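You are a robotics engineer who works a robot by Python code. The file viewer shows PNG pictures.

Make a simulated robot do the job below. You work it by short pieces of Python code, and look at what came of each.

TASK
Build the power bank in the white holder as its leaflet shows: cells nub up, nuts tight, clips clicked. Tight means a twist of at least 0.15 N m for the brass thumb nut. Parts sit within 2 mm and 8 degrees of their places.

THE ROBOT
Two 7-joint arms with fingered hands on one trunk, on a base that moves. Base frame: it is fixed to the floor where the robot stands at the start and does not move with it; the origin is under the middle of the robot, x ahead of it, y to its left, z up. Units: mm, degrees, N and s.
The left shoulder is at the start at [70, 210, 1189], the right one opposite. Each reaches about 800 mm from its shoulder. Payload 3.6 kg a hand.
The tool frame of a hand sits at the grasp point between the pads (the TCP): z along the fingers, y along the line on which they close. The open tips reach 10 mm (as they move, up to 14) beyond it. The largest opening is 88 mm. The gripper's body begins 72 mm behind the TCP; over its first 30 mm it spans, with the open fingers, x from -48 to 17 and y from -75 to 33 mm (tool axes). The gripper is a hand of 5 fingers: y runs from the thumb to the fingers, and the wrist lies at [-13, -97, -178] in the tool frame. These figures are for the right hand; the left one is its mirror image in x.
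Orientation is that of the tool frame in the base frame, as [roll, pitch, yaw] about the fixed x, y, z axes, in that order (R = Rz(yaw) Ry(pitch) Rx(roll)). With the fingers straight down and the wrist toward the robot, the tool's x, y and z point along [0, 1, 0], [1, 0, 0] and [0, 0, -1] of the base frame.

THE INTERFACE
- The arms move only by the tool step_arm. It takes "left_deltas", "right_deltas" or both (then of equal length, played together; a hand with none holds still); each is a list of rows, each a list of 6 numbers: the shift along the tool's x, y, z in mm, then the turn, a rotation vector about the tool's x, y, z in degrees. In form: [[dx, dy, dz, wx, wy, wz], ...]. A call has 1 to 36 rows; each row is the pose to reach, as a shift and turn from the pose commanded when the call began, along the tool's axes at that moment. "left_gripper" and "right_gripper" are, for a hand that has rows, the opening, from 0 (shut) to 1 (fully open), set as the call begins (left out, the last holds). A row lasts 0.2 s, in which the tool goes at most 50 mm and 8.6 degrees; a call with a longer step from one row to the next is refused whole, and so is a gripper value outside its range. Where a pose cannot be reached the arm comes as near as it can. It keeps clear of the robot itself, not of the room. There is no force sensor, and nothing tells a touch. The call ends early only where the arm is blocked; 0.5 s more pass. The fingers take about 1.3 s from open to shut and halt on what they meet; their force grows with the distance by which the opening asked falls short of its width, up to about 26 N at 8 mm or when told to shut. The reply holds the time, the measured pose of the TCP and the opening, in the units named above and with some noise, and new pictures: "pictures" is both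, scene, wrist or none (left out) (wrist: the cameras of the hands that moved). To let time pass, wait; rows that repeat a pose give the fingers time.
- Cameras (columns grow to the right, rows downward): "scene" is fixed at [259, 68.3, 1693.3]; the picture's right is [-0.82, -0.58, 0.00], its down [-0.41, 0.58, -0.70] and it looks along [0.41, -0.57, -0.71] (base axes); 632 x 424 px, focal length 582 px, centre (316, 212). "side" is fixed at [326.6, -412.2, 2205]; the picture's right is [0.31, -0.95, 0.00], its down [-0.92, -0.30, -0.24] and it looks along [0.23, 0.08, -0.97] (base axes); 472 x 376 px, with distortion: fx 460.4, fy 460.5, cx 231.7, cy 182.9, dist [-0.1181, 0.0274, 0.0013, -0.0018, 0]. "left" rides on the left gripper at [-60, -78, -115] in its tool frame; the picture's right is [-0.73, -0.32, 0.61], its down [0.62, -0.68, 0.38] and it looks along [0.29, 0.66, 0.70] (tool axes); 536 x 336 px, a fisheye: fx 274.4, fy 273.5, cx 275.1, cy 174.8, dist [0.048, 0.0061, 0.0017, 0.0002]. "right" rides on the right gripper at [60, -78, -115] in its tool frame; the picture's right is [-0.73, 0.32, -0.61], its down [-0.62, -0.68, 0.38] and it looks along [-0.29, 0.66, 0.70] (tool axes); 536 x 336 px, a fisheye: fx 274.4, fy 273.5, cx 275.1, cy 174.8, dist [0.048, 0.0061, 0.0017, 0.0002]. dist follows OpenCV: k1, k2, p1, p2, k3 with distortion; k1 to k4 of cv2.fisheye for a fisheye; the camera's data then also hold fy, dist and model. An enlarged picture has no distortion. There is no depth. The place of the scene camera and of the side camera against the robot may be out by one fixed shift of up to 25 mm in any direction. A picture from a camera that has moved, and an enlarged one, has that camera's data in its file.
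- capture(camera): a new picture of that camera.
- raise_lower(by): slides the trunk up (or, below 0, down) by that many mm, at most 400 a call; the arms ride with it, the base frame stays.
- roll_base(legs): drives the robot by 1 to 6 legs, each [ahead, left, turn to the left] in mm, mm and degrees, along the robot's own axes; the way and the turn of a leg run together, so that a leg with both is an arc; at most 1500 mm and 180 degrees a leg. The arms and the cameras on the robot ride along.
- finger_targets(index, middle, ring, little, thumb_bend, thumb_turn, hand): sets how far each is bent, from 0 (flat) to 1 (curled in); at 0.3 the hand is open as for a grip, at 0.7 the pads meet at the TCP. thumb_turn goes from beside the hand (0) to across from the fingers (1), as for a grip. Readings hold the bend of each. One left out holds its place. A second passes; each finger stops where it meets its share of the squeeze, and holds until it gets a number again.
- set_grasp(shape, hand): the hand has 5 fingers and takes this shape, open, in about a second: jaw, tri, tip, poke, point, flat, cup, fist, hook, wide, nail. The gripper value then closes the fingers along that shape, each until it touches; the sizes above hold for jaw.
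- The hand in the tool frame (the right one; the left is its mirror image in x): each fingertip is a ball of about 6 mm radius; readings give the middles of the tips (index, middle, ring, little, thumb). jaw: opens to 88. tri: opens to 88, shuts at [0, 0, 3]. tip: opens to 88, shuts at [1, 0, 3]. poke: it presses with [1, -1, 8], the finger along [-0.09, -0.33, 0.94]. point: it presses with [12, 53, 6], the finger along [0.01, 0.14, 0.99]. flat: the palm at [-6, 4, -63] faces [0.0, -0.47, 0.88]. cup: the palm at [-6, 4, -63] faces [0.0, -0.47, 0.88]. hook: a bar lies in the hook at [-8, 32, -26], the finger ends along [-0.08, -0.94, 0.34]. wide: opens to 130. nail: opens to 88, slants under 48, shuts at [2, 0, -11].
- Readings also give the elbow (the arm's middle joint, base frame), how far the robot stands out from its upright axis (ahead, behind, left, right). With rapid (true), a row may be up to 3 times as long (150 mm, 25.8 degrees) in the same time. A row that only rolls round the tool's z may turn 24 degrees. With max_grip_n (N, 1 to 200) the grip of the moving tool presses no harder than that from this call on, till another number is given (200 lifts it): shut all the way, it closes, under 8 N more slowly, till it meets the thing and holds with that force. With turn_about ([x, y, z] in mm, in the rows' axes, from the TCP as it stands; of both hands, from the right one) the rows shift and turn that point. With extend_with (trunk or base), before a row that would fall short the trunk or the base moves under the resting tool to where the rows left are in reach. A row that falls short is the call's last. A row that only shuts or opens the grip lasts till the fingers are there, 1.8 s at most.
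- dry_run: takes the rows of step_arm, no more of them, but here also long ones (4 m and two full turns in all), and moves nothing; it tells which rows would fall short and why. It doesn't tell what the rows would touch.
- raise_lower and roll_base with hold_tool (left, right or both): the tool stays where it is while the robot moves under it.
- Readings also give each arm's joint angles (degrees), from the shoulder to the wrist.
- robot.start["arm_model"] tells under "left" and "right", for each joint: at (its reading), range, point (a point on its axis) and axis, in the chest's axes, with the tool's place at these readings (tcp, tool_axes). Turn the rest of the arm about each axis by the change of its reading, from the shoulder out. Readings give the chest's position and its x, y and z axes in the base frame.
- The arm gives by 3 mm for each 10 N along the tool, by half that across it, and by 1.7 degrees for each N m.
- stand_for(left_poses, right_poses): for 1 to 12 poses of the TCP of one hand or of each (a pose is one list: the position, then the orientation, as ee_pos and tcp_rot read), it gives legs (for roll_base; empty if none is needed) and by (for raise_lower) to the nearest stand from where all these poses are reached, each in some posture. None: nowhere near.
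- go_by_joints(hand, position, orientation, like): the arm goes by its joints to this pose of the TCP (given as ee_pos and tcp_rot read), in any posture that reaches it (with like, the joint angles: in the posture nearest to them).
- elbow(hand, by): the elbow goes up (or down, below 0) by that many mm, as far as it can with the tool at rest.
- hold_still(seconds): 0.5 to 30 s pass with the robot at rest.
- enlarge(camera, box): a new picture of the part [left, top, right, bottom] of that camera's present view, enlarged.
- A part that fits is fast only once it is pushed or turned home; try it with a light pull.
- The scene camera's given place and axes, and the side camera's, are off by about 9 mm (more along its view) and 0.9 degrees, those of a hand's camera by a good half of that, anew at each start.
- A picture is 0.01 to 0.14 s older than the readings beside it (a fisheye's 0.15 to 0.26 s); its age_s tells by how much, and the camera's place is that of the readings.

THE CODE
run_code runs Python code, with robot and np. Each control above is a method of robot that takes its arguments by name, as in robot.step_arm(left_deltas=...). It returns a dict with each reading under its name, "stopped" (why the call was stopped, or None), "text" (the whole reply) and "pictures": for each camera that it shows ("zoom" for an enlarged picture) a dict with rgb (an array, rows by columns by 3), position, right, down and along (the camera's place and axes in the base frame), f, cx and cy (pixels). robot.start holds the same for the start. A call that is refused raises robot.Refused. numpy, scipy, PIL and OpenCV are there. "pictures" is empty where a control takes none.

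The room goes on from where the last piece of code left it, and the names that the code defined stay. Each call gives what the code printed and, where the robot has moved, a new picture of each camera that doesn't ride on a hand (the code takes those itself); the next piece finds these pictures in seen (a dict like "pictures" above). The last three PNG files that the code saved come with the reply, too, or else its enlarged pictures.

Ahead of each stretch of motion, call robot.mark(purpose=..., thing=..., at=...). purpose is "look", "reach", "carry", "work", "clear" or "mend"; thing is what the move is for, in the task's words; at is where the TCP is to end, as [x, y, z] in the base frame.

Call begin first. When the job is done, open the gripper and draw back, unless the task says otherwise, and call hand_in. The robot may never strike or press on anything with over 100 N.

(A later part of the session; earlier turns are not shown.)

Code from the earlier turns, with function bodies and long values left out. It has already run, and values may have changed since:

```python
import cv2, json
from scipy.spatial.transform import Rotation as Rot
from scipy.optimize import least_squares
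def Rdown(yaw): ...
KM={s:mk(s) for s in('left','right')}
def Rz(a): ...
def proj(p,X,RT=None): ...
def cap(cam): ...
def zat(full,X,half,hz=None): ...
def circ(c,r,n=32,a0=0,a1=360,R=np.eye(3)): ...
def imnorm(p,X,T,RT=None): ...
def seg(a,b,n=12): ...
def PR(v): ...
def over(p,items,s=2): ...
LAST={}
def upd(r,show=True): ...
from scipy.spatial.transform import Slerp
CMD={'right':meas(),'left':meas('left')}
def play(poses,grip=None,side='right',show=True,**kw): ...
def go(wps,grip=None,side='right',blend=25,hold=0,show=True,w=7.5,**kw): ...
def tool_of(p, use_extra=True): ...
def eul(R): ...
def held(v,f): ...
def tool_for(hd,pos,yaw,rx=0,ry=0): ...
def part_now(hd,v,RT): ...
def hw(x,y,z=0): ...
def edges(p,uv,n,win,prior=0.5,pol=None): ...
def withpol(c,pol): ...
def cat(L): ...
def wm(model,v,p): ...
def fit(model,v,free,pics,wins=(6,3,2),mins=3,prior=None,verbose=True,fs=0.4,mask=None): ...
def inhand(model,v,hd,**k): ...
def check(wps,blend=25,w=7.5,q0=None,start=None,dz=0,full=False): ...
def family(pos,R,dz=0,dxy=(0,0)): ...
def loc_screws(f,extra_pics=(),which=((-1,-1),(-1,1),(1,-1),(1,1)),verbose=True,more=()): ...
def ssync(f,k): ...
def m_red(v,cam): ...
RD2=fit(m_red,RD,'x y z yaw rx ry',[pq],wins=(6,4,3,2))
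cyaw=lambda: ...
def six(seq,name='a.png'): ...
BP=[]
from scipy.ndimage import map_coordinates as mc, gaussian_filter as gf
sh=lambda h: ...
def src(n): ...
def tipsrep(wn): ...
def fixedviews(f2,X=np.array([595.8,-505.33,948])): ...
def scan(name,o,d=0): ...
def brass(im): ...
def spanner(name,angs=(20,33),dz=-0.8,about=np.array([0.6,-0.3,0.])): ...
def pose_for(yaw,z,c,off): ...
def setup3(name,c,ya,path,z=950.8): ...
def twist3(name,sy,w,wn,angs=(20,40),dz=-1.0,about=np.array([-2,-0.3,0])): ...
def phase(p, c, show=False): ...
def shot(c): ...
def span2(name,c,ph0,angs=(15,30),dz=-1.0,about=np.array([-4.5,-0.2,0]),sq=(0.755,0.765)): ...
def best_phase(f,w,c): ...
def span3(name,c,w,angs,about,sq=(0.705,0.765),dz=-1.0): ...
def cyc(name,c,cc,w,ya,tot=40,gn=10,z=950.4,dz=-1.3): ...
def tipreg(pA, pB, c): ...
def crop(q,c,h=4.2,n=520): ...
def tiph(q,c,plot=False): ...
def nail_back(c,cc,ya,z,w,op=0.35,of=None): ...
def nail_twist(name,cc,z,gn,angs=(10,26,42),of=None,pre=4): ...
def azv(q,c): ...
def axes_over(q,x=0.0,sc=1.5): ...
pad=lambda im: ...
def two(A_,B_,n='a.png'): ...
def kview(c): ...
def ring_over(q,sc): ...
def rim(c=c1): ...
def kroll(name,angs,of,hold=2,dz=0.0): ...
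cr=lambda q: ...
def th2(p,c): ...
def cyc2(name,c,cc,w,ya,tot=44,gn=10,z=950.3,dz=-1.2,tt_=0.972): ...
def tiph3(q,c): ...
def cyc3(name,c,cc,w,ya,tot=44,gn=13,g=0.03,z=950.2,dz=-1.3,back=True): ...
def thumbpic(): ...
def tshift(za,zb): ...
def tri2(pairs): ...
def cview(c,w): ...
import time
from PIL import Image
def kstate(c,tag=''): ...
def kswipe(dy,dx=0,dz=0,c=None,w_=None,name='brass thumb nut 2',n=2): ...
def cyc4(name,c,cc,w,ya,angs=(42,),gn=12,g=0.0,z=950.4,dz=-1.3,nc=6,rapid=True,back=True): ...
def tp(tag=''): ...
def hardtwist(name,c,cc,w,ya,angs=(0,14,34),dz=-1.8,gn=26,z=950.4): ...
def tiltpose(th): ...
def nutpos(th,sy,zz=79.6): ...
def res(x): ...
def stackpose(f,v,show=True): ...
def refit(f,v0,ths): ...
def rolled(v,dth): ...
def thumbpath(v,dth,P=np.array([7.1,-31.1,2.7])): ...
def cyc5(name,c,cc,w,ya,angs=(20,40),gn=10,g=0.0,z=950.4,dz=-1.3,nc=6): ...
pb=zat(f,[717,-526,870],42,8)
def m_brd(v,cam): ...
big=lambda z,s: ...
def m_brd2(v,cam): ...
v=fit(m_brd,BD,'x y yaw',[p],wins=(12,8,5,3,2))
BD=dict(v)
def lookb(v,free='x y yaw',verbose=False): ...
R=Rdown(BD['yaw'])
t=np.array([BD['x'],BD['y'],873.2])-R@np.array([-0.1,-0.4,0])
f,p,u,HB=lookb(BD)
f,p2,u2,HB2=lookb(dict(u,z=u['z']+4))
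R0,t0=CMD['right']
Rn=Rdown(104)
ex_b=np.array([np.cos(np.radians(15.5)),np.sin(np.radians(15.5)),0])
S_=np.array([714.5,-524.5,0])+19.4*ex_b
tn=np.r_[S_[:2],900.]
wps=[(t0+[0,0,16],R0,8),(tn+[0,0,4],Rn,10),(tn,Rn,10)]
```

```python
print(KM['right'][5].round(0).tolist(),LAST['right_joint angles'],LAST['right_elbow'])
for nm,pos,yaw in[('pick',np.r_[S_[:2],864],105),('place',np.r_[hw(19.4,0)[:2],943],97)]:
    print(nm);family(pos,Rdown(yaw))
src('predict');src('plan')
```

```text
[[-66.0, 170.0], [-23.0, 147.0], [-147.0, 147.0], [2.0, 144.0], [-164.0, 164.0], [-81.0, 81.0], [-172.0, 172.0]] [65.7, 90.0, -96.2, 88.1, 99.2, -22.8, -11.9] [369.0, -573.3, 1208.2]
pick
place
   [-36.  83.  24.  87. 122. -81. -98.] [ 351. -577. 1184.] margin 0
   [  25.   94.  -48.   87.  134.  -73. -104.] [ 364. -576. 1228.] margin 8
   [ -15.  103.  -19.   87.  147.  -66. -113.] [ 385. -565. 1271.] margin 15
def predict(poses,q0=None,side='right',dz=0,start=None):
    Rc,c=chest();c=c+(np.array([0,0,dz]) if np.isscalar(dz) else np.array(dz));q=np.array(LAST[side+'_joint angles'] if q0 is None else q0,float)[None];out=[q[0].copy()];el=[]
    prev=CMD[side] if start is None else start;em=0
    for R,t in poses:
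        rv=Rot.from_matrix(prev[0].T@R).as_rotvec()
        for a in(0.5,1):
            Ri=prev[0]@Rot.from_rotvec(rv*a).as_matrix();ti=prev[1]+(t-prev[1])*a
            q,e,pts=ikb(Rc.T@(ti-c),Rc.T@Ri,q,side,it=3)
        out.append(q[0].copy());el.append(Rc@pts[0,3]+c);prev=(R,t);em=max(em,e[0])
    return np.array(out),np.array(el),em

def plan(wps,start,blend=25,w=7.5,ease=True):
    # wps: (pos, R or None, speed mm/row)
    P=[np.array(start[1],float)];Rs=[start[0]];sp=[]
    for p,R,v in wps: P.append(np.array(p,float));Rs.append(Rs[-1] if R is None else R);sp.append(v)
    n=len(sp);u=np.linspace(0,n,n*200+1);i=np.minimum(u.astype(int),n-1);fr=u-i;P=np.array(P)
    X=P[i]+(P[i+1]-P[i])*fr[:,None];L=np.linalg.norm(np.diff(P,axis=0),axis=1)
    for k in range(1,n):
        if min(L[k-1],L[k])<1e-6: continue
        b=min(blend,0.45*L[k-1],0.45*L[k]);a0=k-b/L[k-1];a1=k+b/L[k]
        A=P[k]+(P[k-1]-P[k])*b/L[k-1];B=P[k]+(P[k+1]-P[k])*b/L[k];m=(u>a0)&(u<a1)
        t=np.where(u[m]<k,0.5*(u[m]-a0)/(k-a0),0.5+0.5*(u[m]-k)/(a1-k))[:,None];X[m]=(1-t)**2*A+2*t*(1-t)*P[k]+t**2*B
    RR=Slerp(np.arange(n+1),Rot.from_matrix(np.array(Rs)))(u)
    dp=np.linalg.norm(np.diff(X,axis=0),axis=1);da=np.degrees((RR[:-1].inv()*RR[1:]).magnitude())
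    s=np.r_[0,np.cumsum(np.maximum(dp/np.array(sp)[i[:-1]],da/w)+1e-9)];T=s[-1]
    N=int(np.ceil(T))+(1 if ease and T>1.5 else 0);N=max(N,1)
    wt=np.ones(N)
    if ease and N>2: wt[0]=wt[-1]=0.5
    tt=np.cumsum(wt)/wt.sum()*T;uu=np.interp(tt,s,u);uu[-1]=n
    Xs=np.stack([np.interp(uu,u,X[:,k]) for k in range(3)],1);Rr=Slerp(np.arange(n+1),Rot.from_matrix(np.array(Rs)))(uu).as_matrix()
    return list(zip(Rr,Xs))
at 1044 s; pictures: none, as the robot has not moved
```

```python
R0,t0=CMD['right'];Rn=Rdown(15.6);tn=np.array([714.5,-524.5,890.5])
robot.mark(purpose='mend',thing='purple board',at=list(map(float,tn)))
play([(Rn,t0+(tn-t0)*a) for a in(0.4,1)],show=False)
upd(robot.set_grasp(shape='nail',hand='right'),False)
play([(Rn,tn+[0,0,h]) for h in(0,-1,-2,-3,-3)],grip=0.47,max_grip_n=12,show=False);print(LAST['right_opening'],LAST['right_fingertips'])
time.sleep(0.3);f=cap('right');loc_screws(f);p=zat(f,[BD['x'],BD['y'],BD['z']+5],48,10);p['extra']=f['extra'];s=cap('scene');ps_=zat(s,[714,-525,878],45,14)
v=fit(m_brd,BD,'x y yaw',[p],wins=(12,8,5,3,2));print((tool_of(f)[1]-CMD['right'][1]).round(2))
two(over(p,[(m_brd,v)],1),ps_['rgb'])
```

```text
41.4 [[1.2, 27.3, -11.2], [-6.6, -2.7, -39.8], [-20.2, -6.1, -45.9], [-30.2, -6.8, -51.5], [-0.9, -26.7, -11.0]]
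(1, -1) r 3.00 q 0.25; (1, 1) r 2.86 q 0.83; pts 1 max res 0.00 tool [ 714.04 -524.94  886.81] [-179.79   -0.02  105.18] vs reading [1.34 0.36 0.51]
x=713.59(0.02) y=-524.66(0.02) yaw=14.46(0.05) | n 150 inl 0.85
[-0.46 -0.44 -0.69]
at 1048 s; pictures: scene, side, a.png
```

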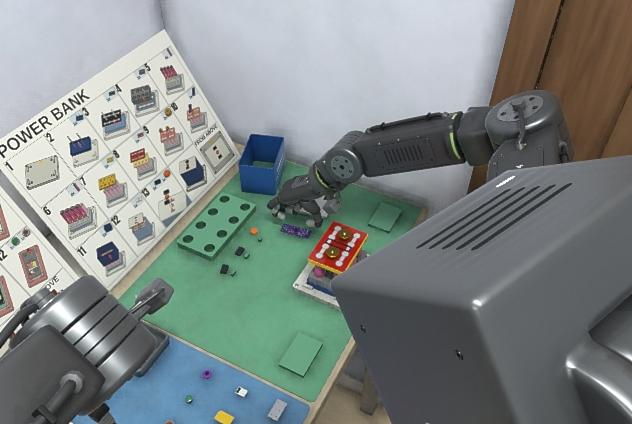

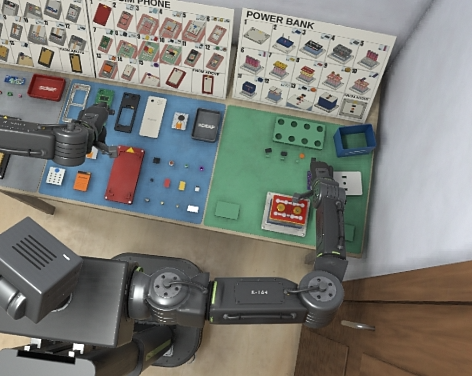

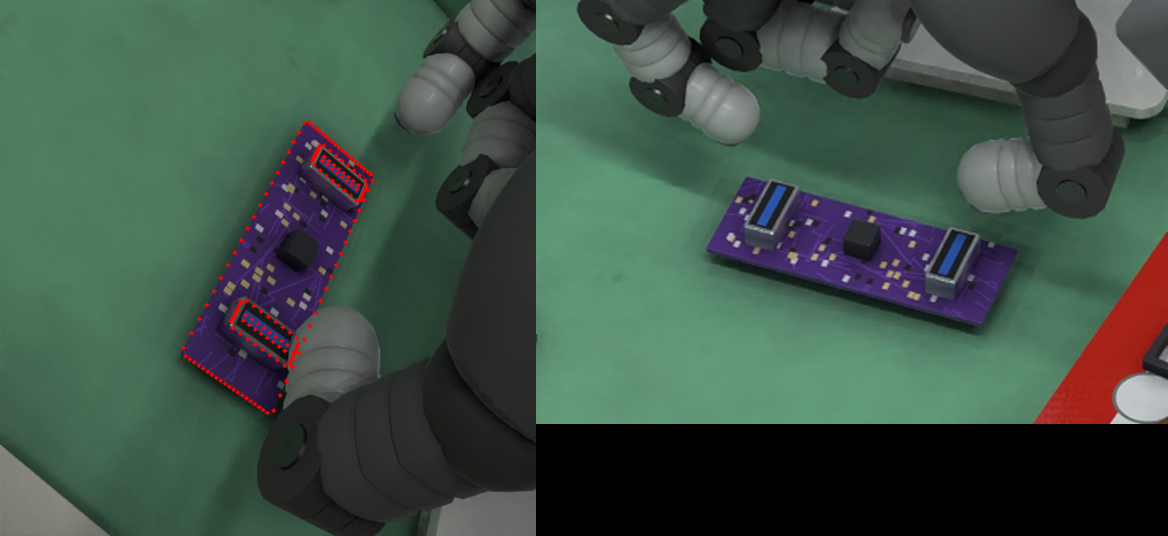

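```python
BD=dict(v);ssync(f,0.5)
R=Rdown(BD['yaw']);t=np.array([BD['x'],BD['y'],863.6])-R@np.array([0.2,0.3,0])
robot.mark(purpose='reach',thing='purple board',at=list(map(float,t)))
play([(R,t+[0,0,h]) for h in(21,16,10,5,2.6,2.6,2.6)],grip=0.54,show=False);tp()
time.sleep(0.3);f=cap('right');loc_screws(f);p=zat(f,[BD['x'],BD['y'],BD['z']+2],44,8);p['extra']=f['extra'];s=cap('scene');ps_=zat(s,[714,-525,872],45,10)
u=fit(m_brd,BD,'x y z',[p],wins=(10,6,4,3,2));print('board in tool',held(u,f)[1].round(2),'mapped',held(BD,f)[1].round(2),(tool_of(f)[1]-CMD['right'][1]).round(2),LAST['right_joint angles'])
two(over(p,[(m_brd,u)],1),ps_['rgb']);Image.fromarray(zat(s,[650,-500,940],90,40)['rgb']).save('b.png')
```

```text
arm err [-0.46 -0.44 -0.69]
 1049.2 open 46.7 [1.2, 29.9, -11.7] [-6.6, -2.7, -39.8] [0.7, -29.5, -10.3] [0.55, 0.93, 0.95, 0.96, 0.38, 1.0] dz -0.7
(1, -1) r 3.01 q 0.27; (1, 1) r 2.94 q 0.73; pts 1 max res 0.00 tool [ 713.16 -525.34  865.98] [179.64   0.14 104.8 ] vs reading [-0.84 -0.34  0.48]
x=713.74(0.06) y=-525.28(0.03) z=868.93(0.07) | n 144 inl 0.87
board in tool [-0.1   0.59 -2.94] mapped [ 0.54  0.6  -1.92] [-0.19 -0.41 -0.22] [63.7, 89.0, -97.0, 87.1, 99.7, -19.4, -12.0]
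at 1049 s; pictures: scene, side, a.png, b.png
```

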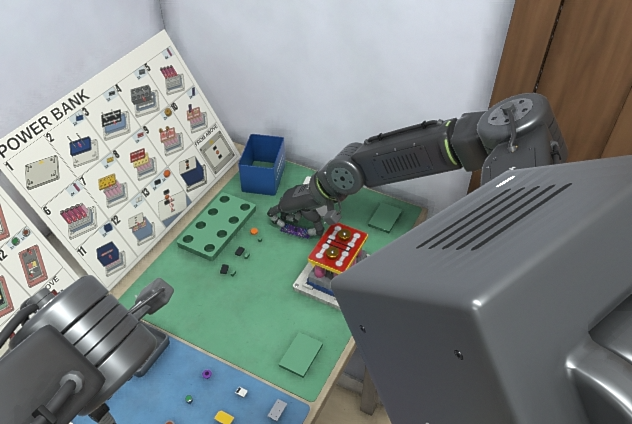

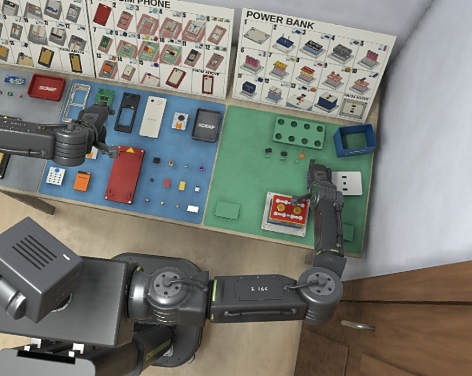

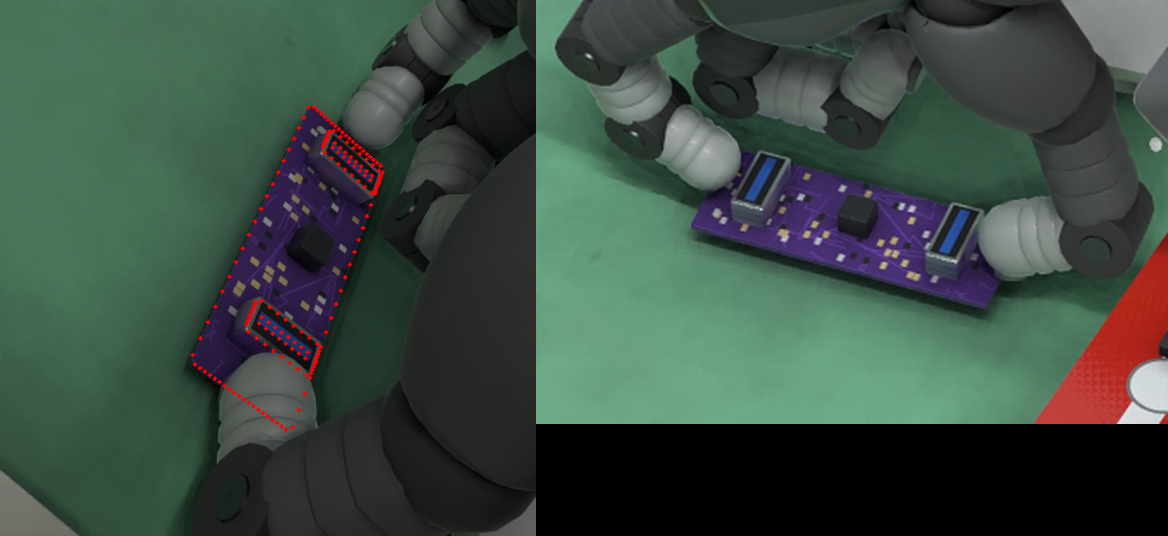

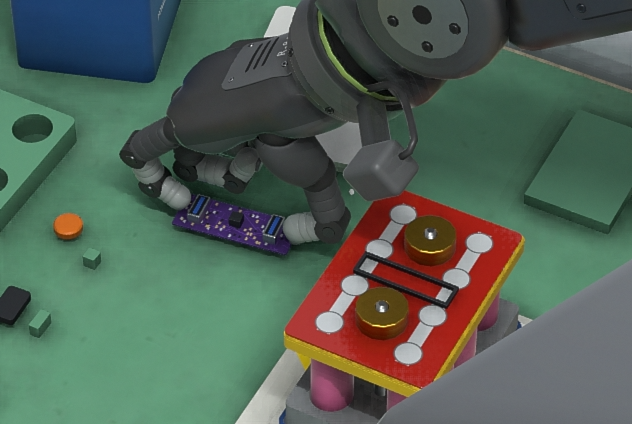

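```python
R0,t0=CMD['right']
play([(R0,t0+[0,0,-1.0]),(R0,t0+[0,0,-1.6]),(R0,t0+[0,0,-1.6]),(R0,t0+[0,0,-1.6])],grip=0.40,max_grip_n=8,show=False);tp()
f=cap('right');loc_screws(f,verbose=False);p=zat(f,[BD['x'],BD['y'],BD['z']+2],44,8);p['extra']=f['extra'];u=fit(m_brd,u,'x y z yaw rx ry',[p],wins=(10,6,4,3,2));HB=held(u,f);print(HB[1].round(2))
if 36.5<LAST['right_opening']<44:
    R0,t0=CMD['right'];robot.mark(purpose='carry',thing='purple board',at=list(map(float,t0+[0,0,16])))
    play([(R0,t0+[0,0,h]) for h in(3,9,16,16)],show=False);tp()
    f,p2,v2,HB2=inhand(m_brd,BD,HB,half=44,hz=8,rad=2)
    two(over(p,[(m_brd,u)],1),over(p2,[(m_brd,v2)],1))
else: six([p])
```

```text
1050.7 open 40.0 [1.4, 25.3, -10.2] [-6.5, -3.1, -45.2] [1.5, -26.3, -11.5] [0.6, 0.97, 0.98, 0.99, 0.4, 1.0] dz 0.7
x=707.30(0.19) y=-523.10(0.08) z=875.41(0.22) yaw=12.29(0.08) rx=4.57(0.16) ry=4.44(0.14) | n 116 inl 0.65
[ 4.   -5.2  -9.85]
 1052.0 open 38.4 [1.1, 25.4, -9.7] [-7.2, -1.7, -47.2] [1.5, -26.3, -11.5] [0.61, 1.0, 1.0, 1.0, 0.4, 1.0] dz -0.9
x=706.56(0.18) y=-521.42(0.07) z=888.42(0.22) yaw=12.71(0.08) rx=2.81(0.18) ry=4.76(0.14) | n 107 inl 0.55
in hand [ 4.45 -5.53 -8.71] [ 0.3  -1.71 -0.63] [[1.1, 25.4, -9.7], [-7.2, -1.7, -47.2], [-21.1, -3.8, -53.5], [-31.0, -4.2, -59.2], [1.5, -26.3, -11.5]]
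at 1052 s; pictures: scene, side, a.png
```

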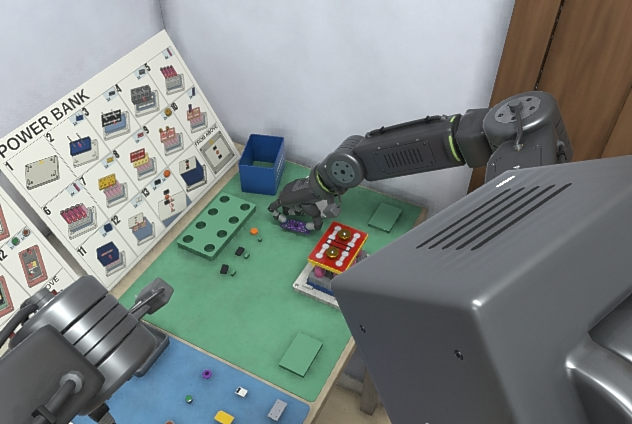

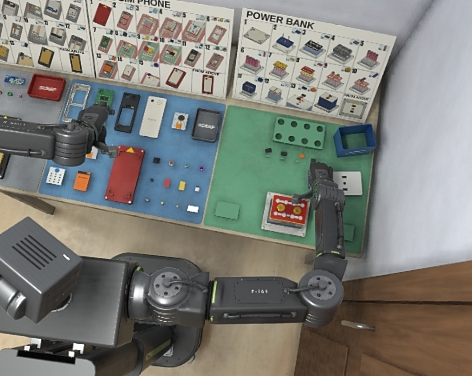

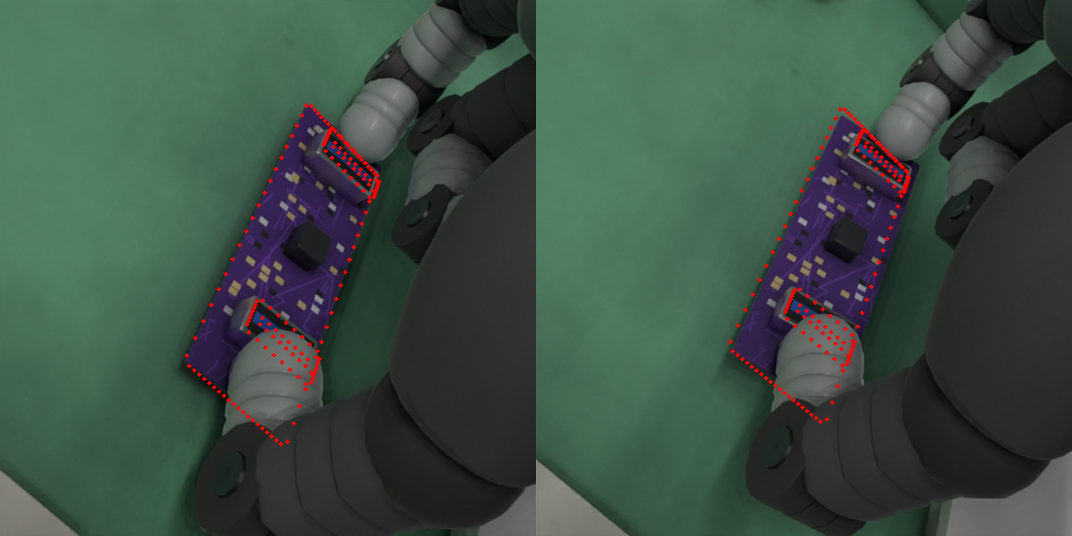

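```python
f=cap('right');loc_screws(f);Rt,tt=tool_of(f);c=tt+Rt@[0,0,-5];p=zat(f,c,36,6);p['extra']=f['extra'];s=cap('scene');ps_=zat(s,c,40,8)
Image.fromarray(cv2.resize(p['rgb'],None,fx=2,fy=2,interpolation=cv2.INTER_CUBIC)).save('a.png');Image.fromarray(cv2.resize(ps_['rgb'],None,fx=2,fy=2,interpolation=cv2.INTER_CUBIC)).save('b.png')
```

```text
(1, -1) r 3.03 q 0.33; (1, 1) r 2.90 q 0.71; pts 1 max res 0.00 tool [ 713.51 -525.44  879.21] [179.66   0.28 104.74] vs reading [ 0.01 -0.94 -0.49]
at 1052 s; pictures: a.png, b.png
```

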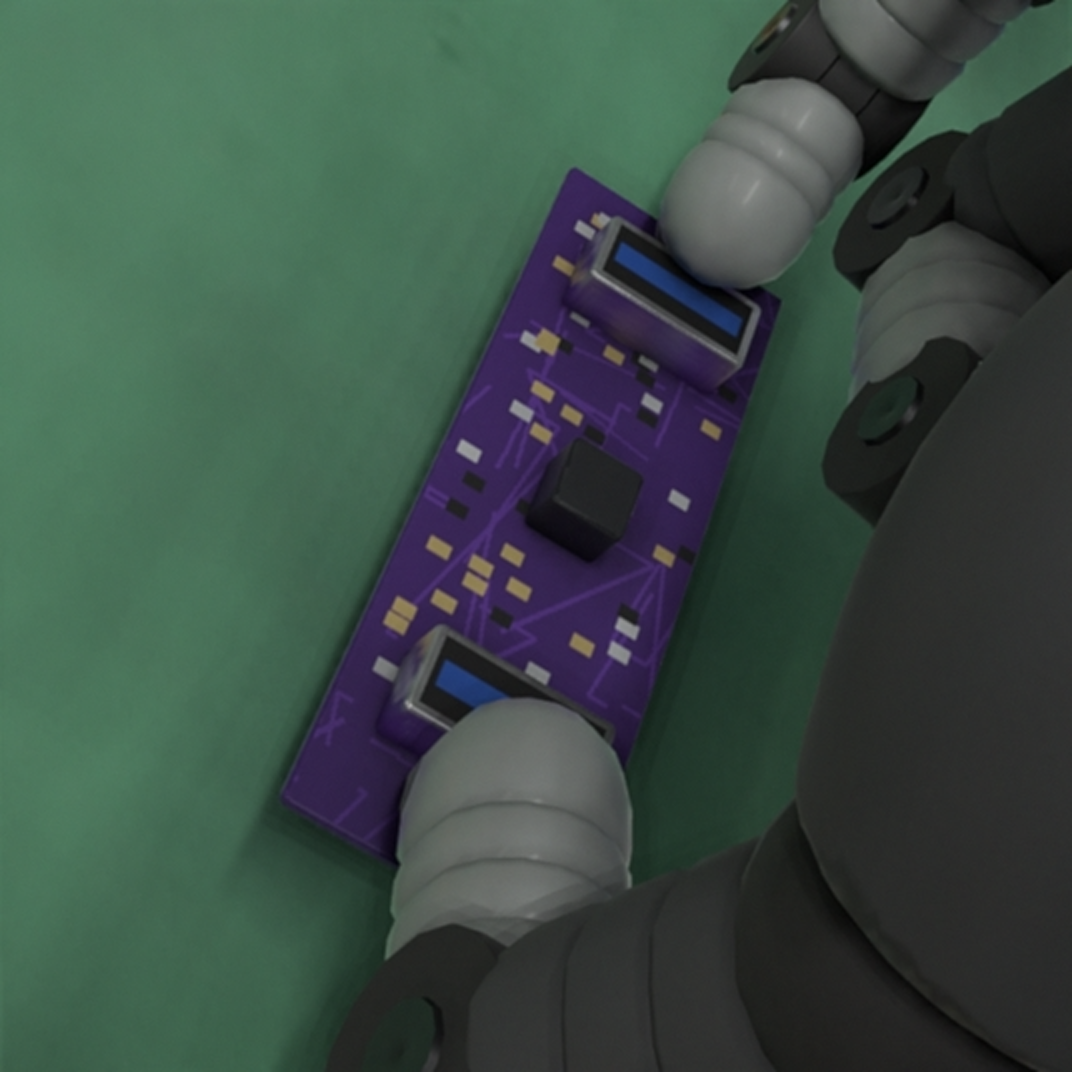

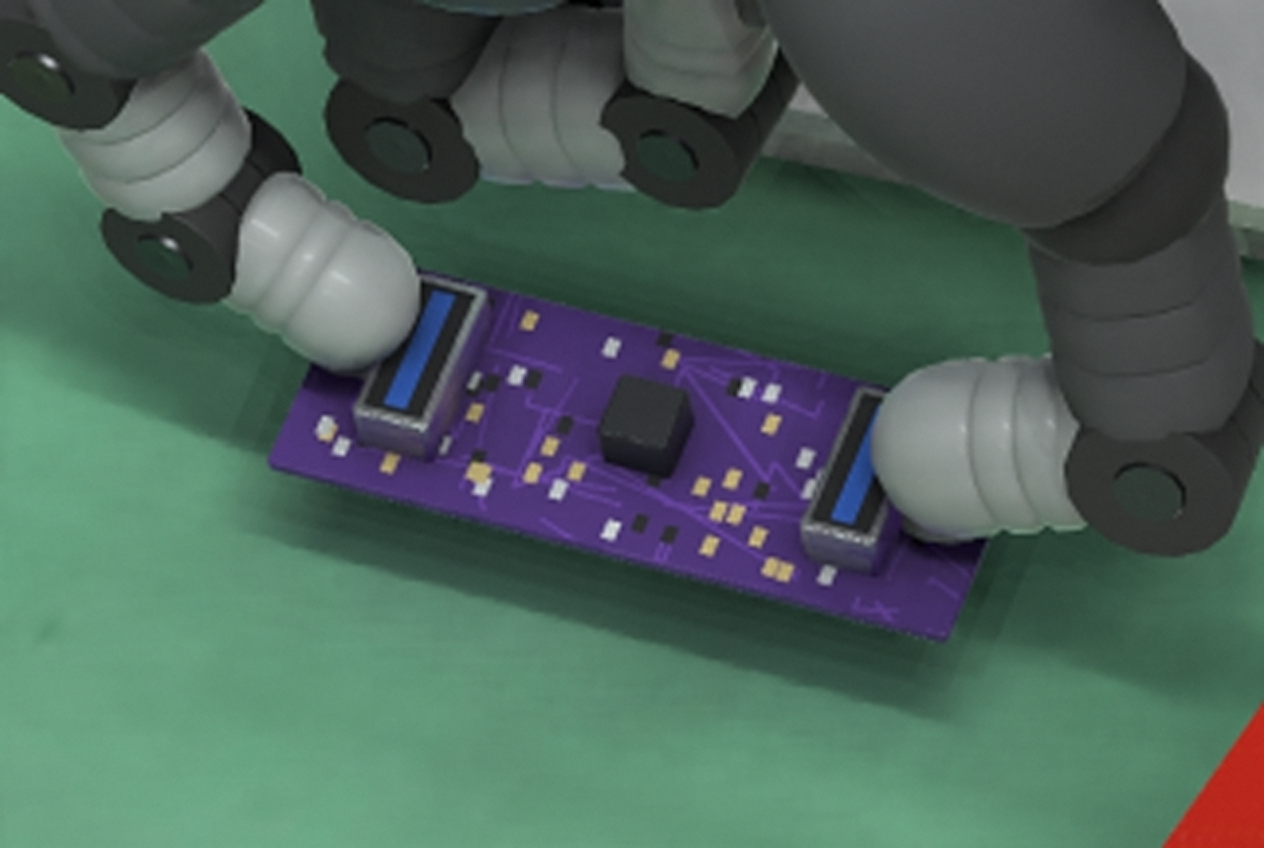

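```python
from scipy import ndimage as ndi
def rectify(p,v,res=0.08,ext=(30,11.5),z=0.15):
    xs=np.arange(-ext[0],ext[0],res);ys=np.arange(-ext[1],ext[1],res);X,Y_=np.meshgrid(xs,ys);R,t=PR(v);uv=proj(p,np.c_[X.ravel(),Y_.ravel(),np.full(X.size,z)]@R.T+t).astype(np.float32)
    return cv2.remap(p['rgb'],uv[:,0].reshape(X.shape),uv[:,1].reshape(X.shape),cv2.INTER_CUBIC),xs,ys
def decals(p,v):
    im,xs,ys=rectify(p,v);g=im.astype(float);G_=gf(g[...,1],1.0);R_=gf(g[...,0],1.0);bg=np.median(G_[40:-40,40:-40]);m=(G_>bg+42)&(R_>G_*0.9)
    lab,n=ndi.label(m);out=[]
    for i in range(1,n+1):
        mm=lab==i;a=mm.sum()*0.08**2
        if 1.0<a<2.9:
            yy,xx=np.nonzero(mm);ex,ey=np.ptp(xx)*0.08,np.ptp(yy)*0.08
            if ex<1.7 and 1.3<ey<2.5: out.append([xs[0]+xx.mean()*0.08,ys[0]+yy.mean()*0.08])
    return np.array(out),im
BD0=dict(BD,x=713.43,y=-525.12,z=867.91,yaw=11.68,rx=0,ry=0)
Ds=[decals(q,BD0) for q in(pb,BP[0],BP[2])];print([len(d[0]) for d in Ds])
REF=[]
for q in Ds[1][0]:
    L=[q]+[d[0][np.argmin(np.linalg.norm(d[0]-q,axis=1))] for d in(Ds[0],Ds[2]) if np.linalg.norm(d[0]-q,axis=1).min()<0.5]
    if len(L)>=2: REF.append(np.mean(L,0));print(np.round(L,2).tolist())
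REF=np.array(REF);Image.fromarray(np.vstack([d[1] for d in Ds])).save('a.png')
```

```text
[26, 19, 20]
[[-23.42, -9.63], [-23.44, -9.7], [-23.36, -9.47]]
[[-16.29, -9.35], [-16.25, -9.19]]
[[13.37, -8.16], [13.44, -8.3], [13.4, -7.95]]
[[1.13, -7.95], [1.19, -8.07], [1.16, -7.78]]
[[6.11, -7.6], [6.16, -7.74], [6.12, -7.42]]
[[-7.77, -7.18], [-7.75, -7.26], [-7.74, -7.0]]
[[-5.72, -7.16], [-5.72, -7.23], [-5.71, -6.96]]
[[-8.76, -4.42], [-8.73, -4.51], [-8.72, -4.26]]
[[27.8, -3.78], [27.92, -3.96], [27.85, -3.59]]
[[12.48, -2.94], [12.56, -3.06], [12.49, -2.75]]
[[-22.8, 0.07], [-22.83, 0.03], [-22.77, 0.21]]
[[-7.57, 1.35], [-7.54, 1.26], [-7.52, 1.5]]
[[-5.47, 2.72], [-5.45, 2.61], [-5.45, 2.84]]
[[-9.0, 4.38], [-8.97, 4.29], [-8.96, 4.53]]
[[-7.56, 4.5], [-7.54, 4.41], [-7.53, 4.63]]
[[7.96, 5.37], [8.01, 5.26], [8.0, 5.55]]
[[5.44, 6.23], [5.48, 6.13], [5.48, 6.4]]
[[-8.0, 7.75], [-8.0, 7.68], [-7.96, 7.88]]
[[0.04, 8.63], [0.05, 8.53], [0.08, 8.77]]
at 1052 s; pictures: a.png
```

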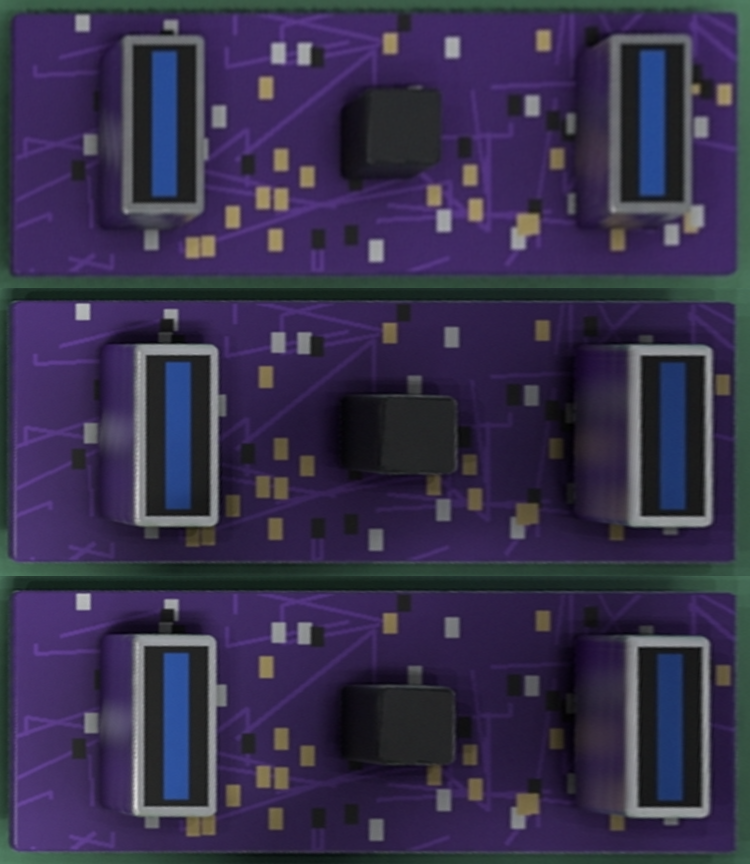

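```python
ex_=[q+[-0.02,0.11] for q in Ds[0][0] if np.linalg.norm(REF-q,axis=1).min()>0.6];REF2=np.r_[REF,ex_];ks=['x','y','z','rx','ry','yaw']
def m_bvis(v,cam):
    w,l,h=v['W']/2,v['L']/2,v['sh'];a,b=v['sd']-v['sw']/2,v['sl']/2
    return cat([seg((w-1,l,0),(-w+1,l,0),30),seg((-14,-l,0),(w-3,-l,0),22),seg((-w,l-0.7,0),(-w,l-4.5,0),5),seg((w,l-4,0),(w,l-0.7,0),5),
      seg((a,b-0.8,h),(a,-b+0.8,h),14),seg((-a,-2,h),(-a,b-0.8,h),10),seg((a+v['sw']-0.8,b,h),(a+0.8,b,h),5),seg((-a-0.8,b,h),(-a-v['sw']+0.8,b,h),5),seg((a+0.8,-b,h),(a+v['sw']-0.8,-b,h),5)])
def pnp_brd(p,v,verbose=True):
    v=dict(v)
    for it,tol in enumerate((2.5,1.0,0.5)):
        D,im=decals(p,v)
        if it==0:
            dd=(D[:,None]-REF2[None]).reshape(-1,2);dd=dd[np.linalg.norm(dd,axis=1)<5];sc=[(np.linalg.norm(dd-d,axis=1)<0.7).sum() for d in dd];sh=dd[np.argmax(sc)];tol=1.0
        else: sh=np.zeros(2)
        M=[(r,D[np.argmin(np.linalg.norm(D-sh-r,axis=1))]) for r in REF2 if np.linalg.norm(D-sh-r,axis=1).min()<tol]
        R,t=PR(v);P3=np.array([np.r_[r,0.15] for r,d in M]);uv=proj(p,np.array([np.r_[d,0.15] for r,d in M])@R.T+t)
        if it:
            X,T,Pl=wm(m_bvis,v,p);u0,n=imnorm(p,X,T);e,st=edges(p,u0,n,3,pol=Pl);ok=st>3
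        def res(x):
            w_=dict(v,**dict(zip(ks,x)));R,t=PR(w_);r=(proj(p,P3@R.T+t)-uv).ravel()/0.3
            if it: r=np.r_[r,((proj(p,wm(m_bvis,w_,p)[0])-e)*n).sum(1)[ok]/0.8]
            return np.sign(r)*np.sqrt(np.log1p(r**2))
        s=least_squares(res,[v[k] for k in ks],max_nfev=60);v.update(zip(ks,map(float,s.x)))
    if verbose: print('marks',len(M),'inl %.2f'%np.mean(np.abs(s.fun)<1.1),{k:round(v[k],2) for k in ks})
    return v
v0=dict(BD,x=c[0],y=c[1],z=c[2]-0.5,rx=0,ry=0)
vb=pnp_brd(p,v0);HB=held(vb,f);print(HB[1].round(2))
two(over(p,[(m_bvis,vb)],1),over(ps_,[(m_brd,vb)],1))
```

```text
marks 23 inl 0.90 {'x': 713.82, 'y': -525.67, 'z': 880.74, 'rx': -11.65, 'ry': 0.78, 'yaw': 14.71}
[-0.31  0.25 -1.53]
at 1052 s; pictures: a.png
```

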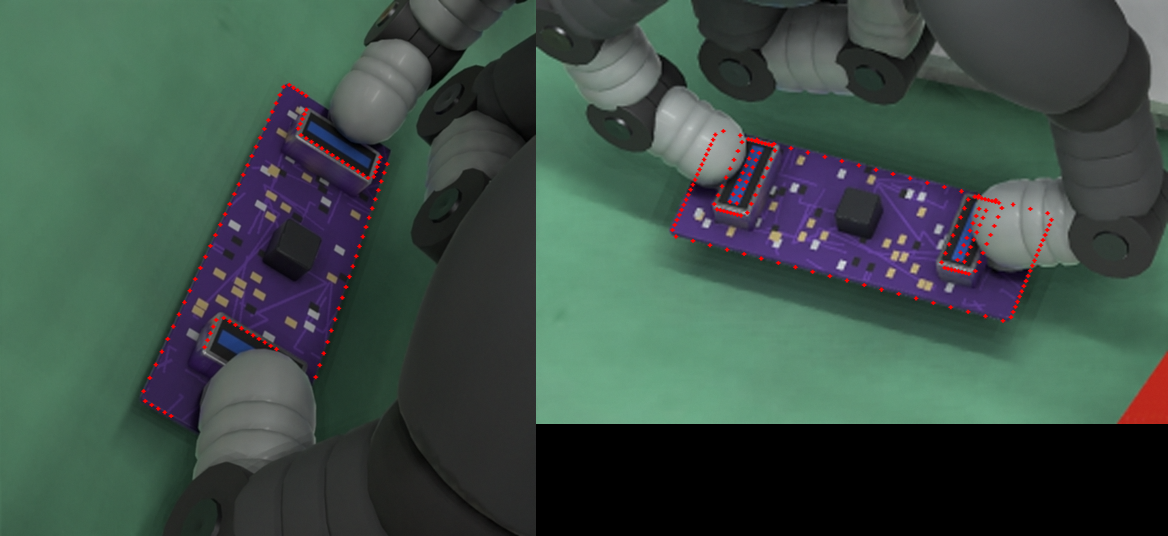

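```python
ssync(f,0.3);RP=dict(RD2,x=593.55,y=-482.9,z=941.55,yaw=6.75,rx=0,ry=0)
P,Rg=tool_for(HB,[RP['x'],RP['y'],962.5],RP['yaw']);R0,t0=CMD['right']
Rm=Slerp([0,1],Rot.from_matrix([R0,Rg]))([0.4]).as_matrix()[0]
wps=[(np.r_[t0[:2]+[-3,2],972],Rm,20),(P+[8,-2,12],Rg,24),(P,Rg,6)];check(wps,blend=18);print(P,eul(Rg))
robot.mark(purpose='carry',thing='purple board',at=list(map(float,P+[0,0,-15])))
go(wps,blend=18,hold=2);tp()
def lookpl(HB,zc=None):
    time.sleep(0.3);f=cap('right');obs=loc_screws(f,verbose=False);w_=part_now(HB,BD,tool_of(f));c=np.array([w_['x'],w_['y'],w_['z']]);p=zat(f,c,36,6);p['extra']=f['extra'];vb=pnp_brd(p,w_);h=held(vb,f)
    pq=zat(f,hw(0,0,72),60,6);pq['extra']=f['extra'];print('screws',len(obs),'in hand',h[1].round(2),np.degrees(Rot.from_matrix(h[0]@HB[0].T).as_rotvec()).round(1),'arm err',(tool_of(f)[1]-CMD['right'][1]).round(2));return f,p,pq,vb,h
f,p,pq,vb,HB=lookpl(HB);two(over(p,[(m_bvis,vb)],1),over(pq,[(m_red,RP)],1))
```

```text
arm err [ 0.16 -0.51 -1.39]
rows 13 min|q6| 22 max step 5 margin 25 err 0.0 end q [ 68. 116. -95. 119.  95. -25.   6.] elbow [ 240. -582. 1262.]
[ 593.26 -482.32  961.06] [178.87 -11.36  96.77]
t 1055.1 stop None pos [591.8, -483.0, 959.9] rot [178.8, -11.3, 97.0] open 38.4 q [66.4, 117.0, -93.6, 120.0, 95.3, -23.9, 6.0] elbow [239.3, -583.2, 1263.3] chest z 1220.2
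   off cmd [-1.46 -0.68 -1.16] [-0.06 -0.07  0.21]
 1055.1 open 38.4 [1.1, 25.4, -9.7] [-7.2, -1.7, -47.2] [1.5, -26.3, -11.5] [0.61, 1.0, 1.0, 1.0, 0.4, 1.0] dz -1.2
marks 22 inl 0.95 {'x': 592.62, 'y': -483.77, 'z': 960.73, 'rx': -4.89, 'ry': -0.76, 'yaw': 6.85}
screws 3 in hand [-0.81  0.05 -1.19] [-0.7 -5.  -0.2] arm err [-0.79 -0.43 -1.34]
at 1055 s; pictures: scene, side, a.png
```

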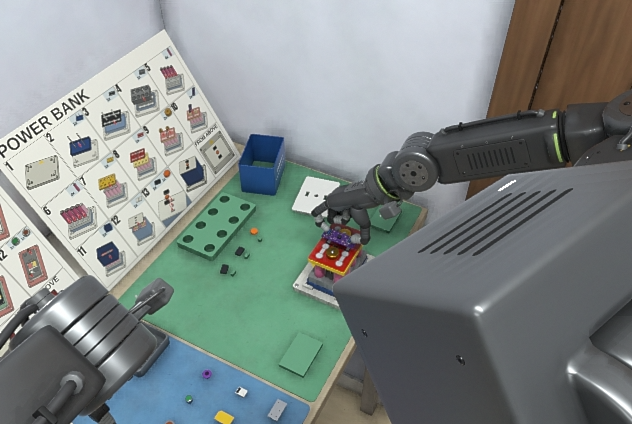

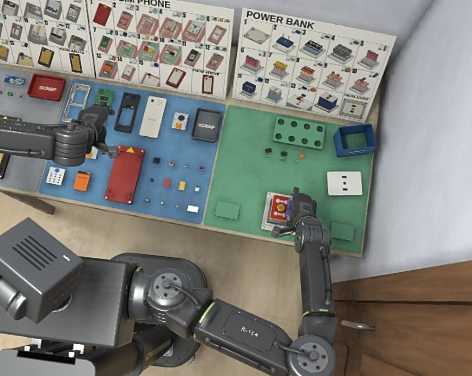

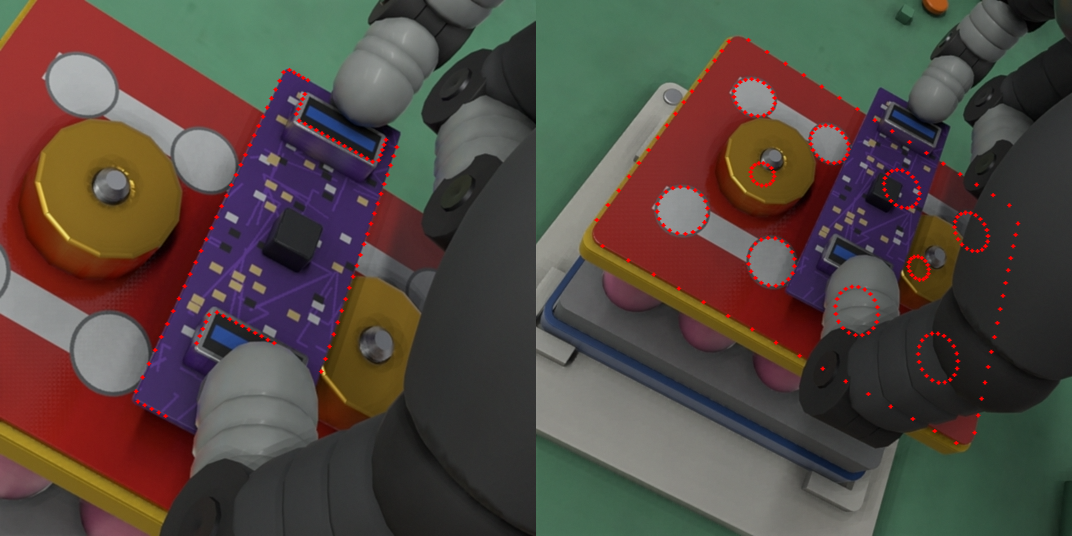

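```python
def m_redL(v,cam):
    L=[withpol(circ((18*sx,(1.5-j)*23,v['zb']),v['rp'],20),-1) for sx,j in((1,0),(-1,0),(1,1),(-1,1))]
    w,l=v['W']/2,v['L']/2
    return cat(L+[seg((w-4,l,0),(-w+4,l,0),16),seg((-w,l-4,0),(-w,5,0),12),seg((w,12,0),(w,l-4,0),10)])
RPn=fit(m_redL,RP,'x y yaw',[pq],wins=(4,3,2));fit(m_redL,RP,'x y z yaw',[pq],wins=(4,3,2))
def blk(v): R,t=PR(v);return t+R@[0,0,-5.55]
def brd_goal(HB,RPn,zb,rx=0):
    R=Rot.from_euler('xyz',[rx,0,RPn['yaw']],degrees=True).as_matrix();return tool_for(HB,np.array([RPn['x'],RPn['y'],zb])+R@[0,0,5.55],RPn['yaw'],rx=rx)
ssync(f,0.6);P,Rg=brd_goal(HB,RPn,945.7,rx=0)
robot.mark(purpose='carry',thing='purple board',at=list(map(float,P)))
go([(P+[0,0,4],Rg,4),(P,Rg,3)],blend=2,hold=2,show=False)
f,p,pq,vb,HB=lookpl(HB);RPn=fit(m_redL,RPn,'x y yaw',[pq],wins=(4,3,2));print('block in plate',(PR(RPn)[0].T@(blk(vb)-PR(RPn)[1])).round(2),'dyaw %.2f'%(vb['yaw']-RPn['yaw']));two(over(p,[(m_bvis,vb)],1),over(pq,[(m_redL,RPn)],1))
```

```text
x=593.61(0.03) y=-482.98(0.02) yaw=6.96(0.06) | n 118 inl 0.87
x=593.46(0.07) y=-482.98(0.02) z=941.82(0.12) yaw=6.97(0.06) | n 118 inl 0.87
   arm err [-0.79 -0.43 -1.34]
marks 22 inl 0.93 {'x': 593.38, 'y': -483.44, 'z': 951.45, 'rx': 0.16, 'ry': 0.01, 'yaw': 6.76}
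screws 2 in hand [-0.71 -0.11 -1.41] [0.  0.3 0.1] arm err [-0.06 -0.47 -0.05]
x=593.57(0.04) y=-482.97(0.02) yaw=6.97(0.06) | n 105 inl 0.85
block in plate [-0.24 -0.43  4.35] dyaw -0.21
at 1056 s; pictures: scene, side, a.png
```

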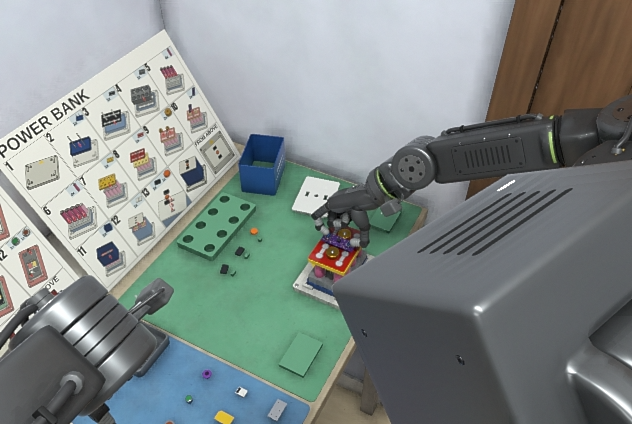

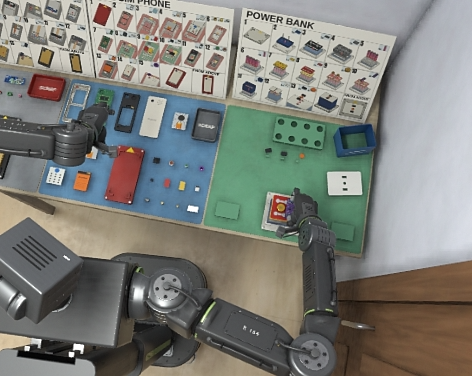

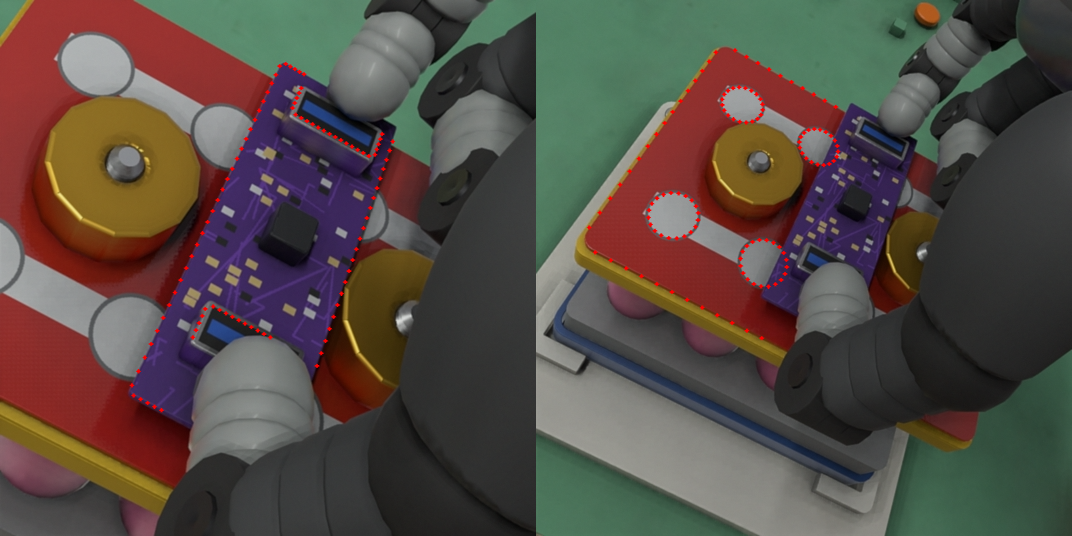

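```python
R0,t0=CMD['right'];Rp=PR(RPn)[0];d=Rp@np.array([0.2,0.36,0]);Rn=Rz(0.15)@R0
robot.mark(purpose='carry',thing='purple board',at=list(map(float,t0+d+[0,0,-4.6])))
play([(Rn,t0+d+[0,0,-h]) for h in(0.8,2.0,3.3,4.6,4.6,4.6)],show=False)
f,p,pq,vb,HB=lookpl(HB);RPn=fit(m_redL,RPn,'x y yaw',[pq],wins=(4,3,2));print('block in plate',(PR(RPn)[0].T@(blk(vb)-PR(RPn)[1])).round(2),'dyaw %.2f'%(vb['yaw']-RPn['yaw']));two(over(p,[(m_bvis,vb)],1),over(pq,[(m_redL,RPn)],1));tp()
```

```text
marks 21 inl 0.94 {'x': 593.3, 'y': -482.95, 'z': 948.47, 'rx': 0.14, 'ry': 0.06, 'yaw': 6.8}
screws 2 in hand [-0.88 -0.14 -1.55] [-0.1 -0.   0.5] arm err [-0.3  -0.16  1.48]
x=593.61(0.04) y=-483.02(0.02) yaw=6.92(0.06) | n 108 inl 0.79
block in plate [-0.31  0.12  1.37] dyaw -0.11
 1057.6 open 39.5 [1.6, 24.9, -10.9] [-7.1, -2.5, -48.7] [1.5, -26.3, -11.5] [0.61, 1.0, 1.0, 1.0, 0.4, 1.0] dz 1.7
at 1058 s; pictures: scene, side, a.png
```

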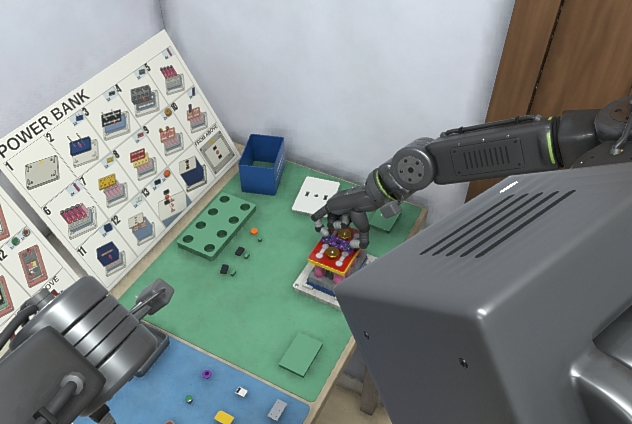

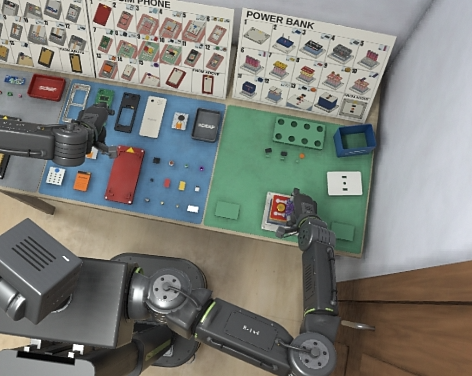

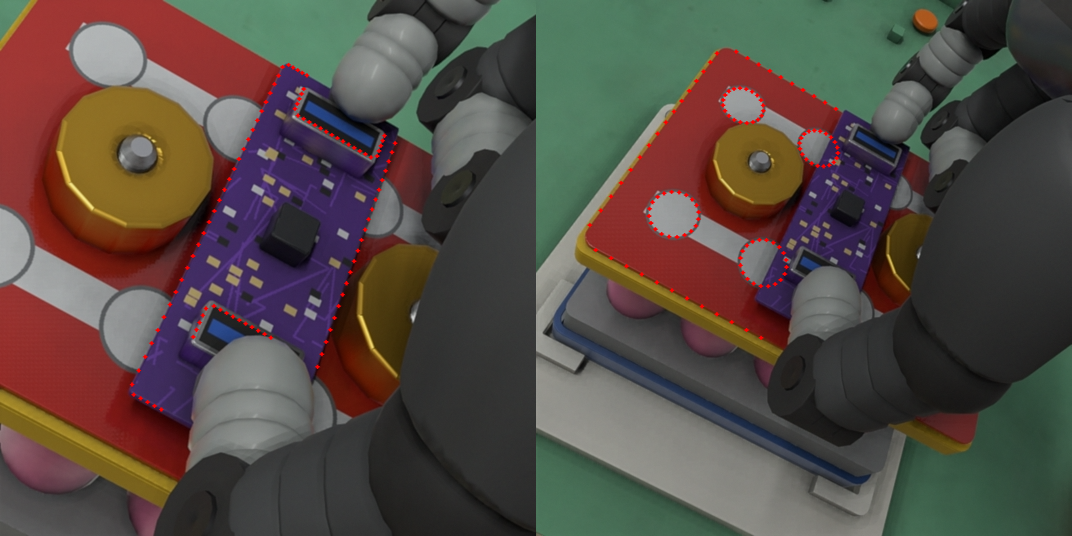

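```python
R0,t0=CMD['right'];d=Rp@np.array([-0.3,-0.3,0])
robot.mark(purpose='work',thing='purple board',at=list(map(float,t0+d+[0,0,-5])))
play([(R0,t0+d*h/5+[0,0,-h]) for h in(1.7,3.4,5,5,5)],show=False)
def repb():
    global f,p,pq,vb,HB,RPn
    f,p,pq,vb,HB=lookpl(HB);RPn=fit(m_redL,RPn,'x y yaw',[pq],wins=(4,3,2));print('block in plate',(PR(RPn)[0].T@(blk(vb)-PR(RPn)[1])).round(2),'dyaw %.2f'%(vb['yaw']-RPn['yaw']));two(over(p,[(m_bvis,vb)],1),over(pq,[(m_redL,RPn)],1));tp()
repb()
```

```text
marks 21 inl 0.94 {'x': 593.13, 'y': -483.05, 'z': 949.18, 'rx': 0.12, 'ry': 0.04, 'yaw': 6.75}
screws 1 in hand [-0.49  0.29 -2.73] [0.2 0.2 0.2] arm err [-0.61 -0.02  5.94]
x=593.86(0.04) y=-483.01(0.02) yaw=6.90(0.06) | n 108 inl 0.77
block in plate [-0.73  0.06  2.08] dyaw -0.15
 1058.8 open 40.3 [1.1, 25.6, -10.7] [-7.1, -2.5, -48.7] [1.1, -25.3, -11.7] [0.6, 1.0, 1.0, 1.0, 0.4, 1.0] dz 6.5
at 1059 s; pictures: scene, side, a.png
```

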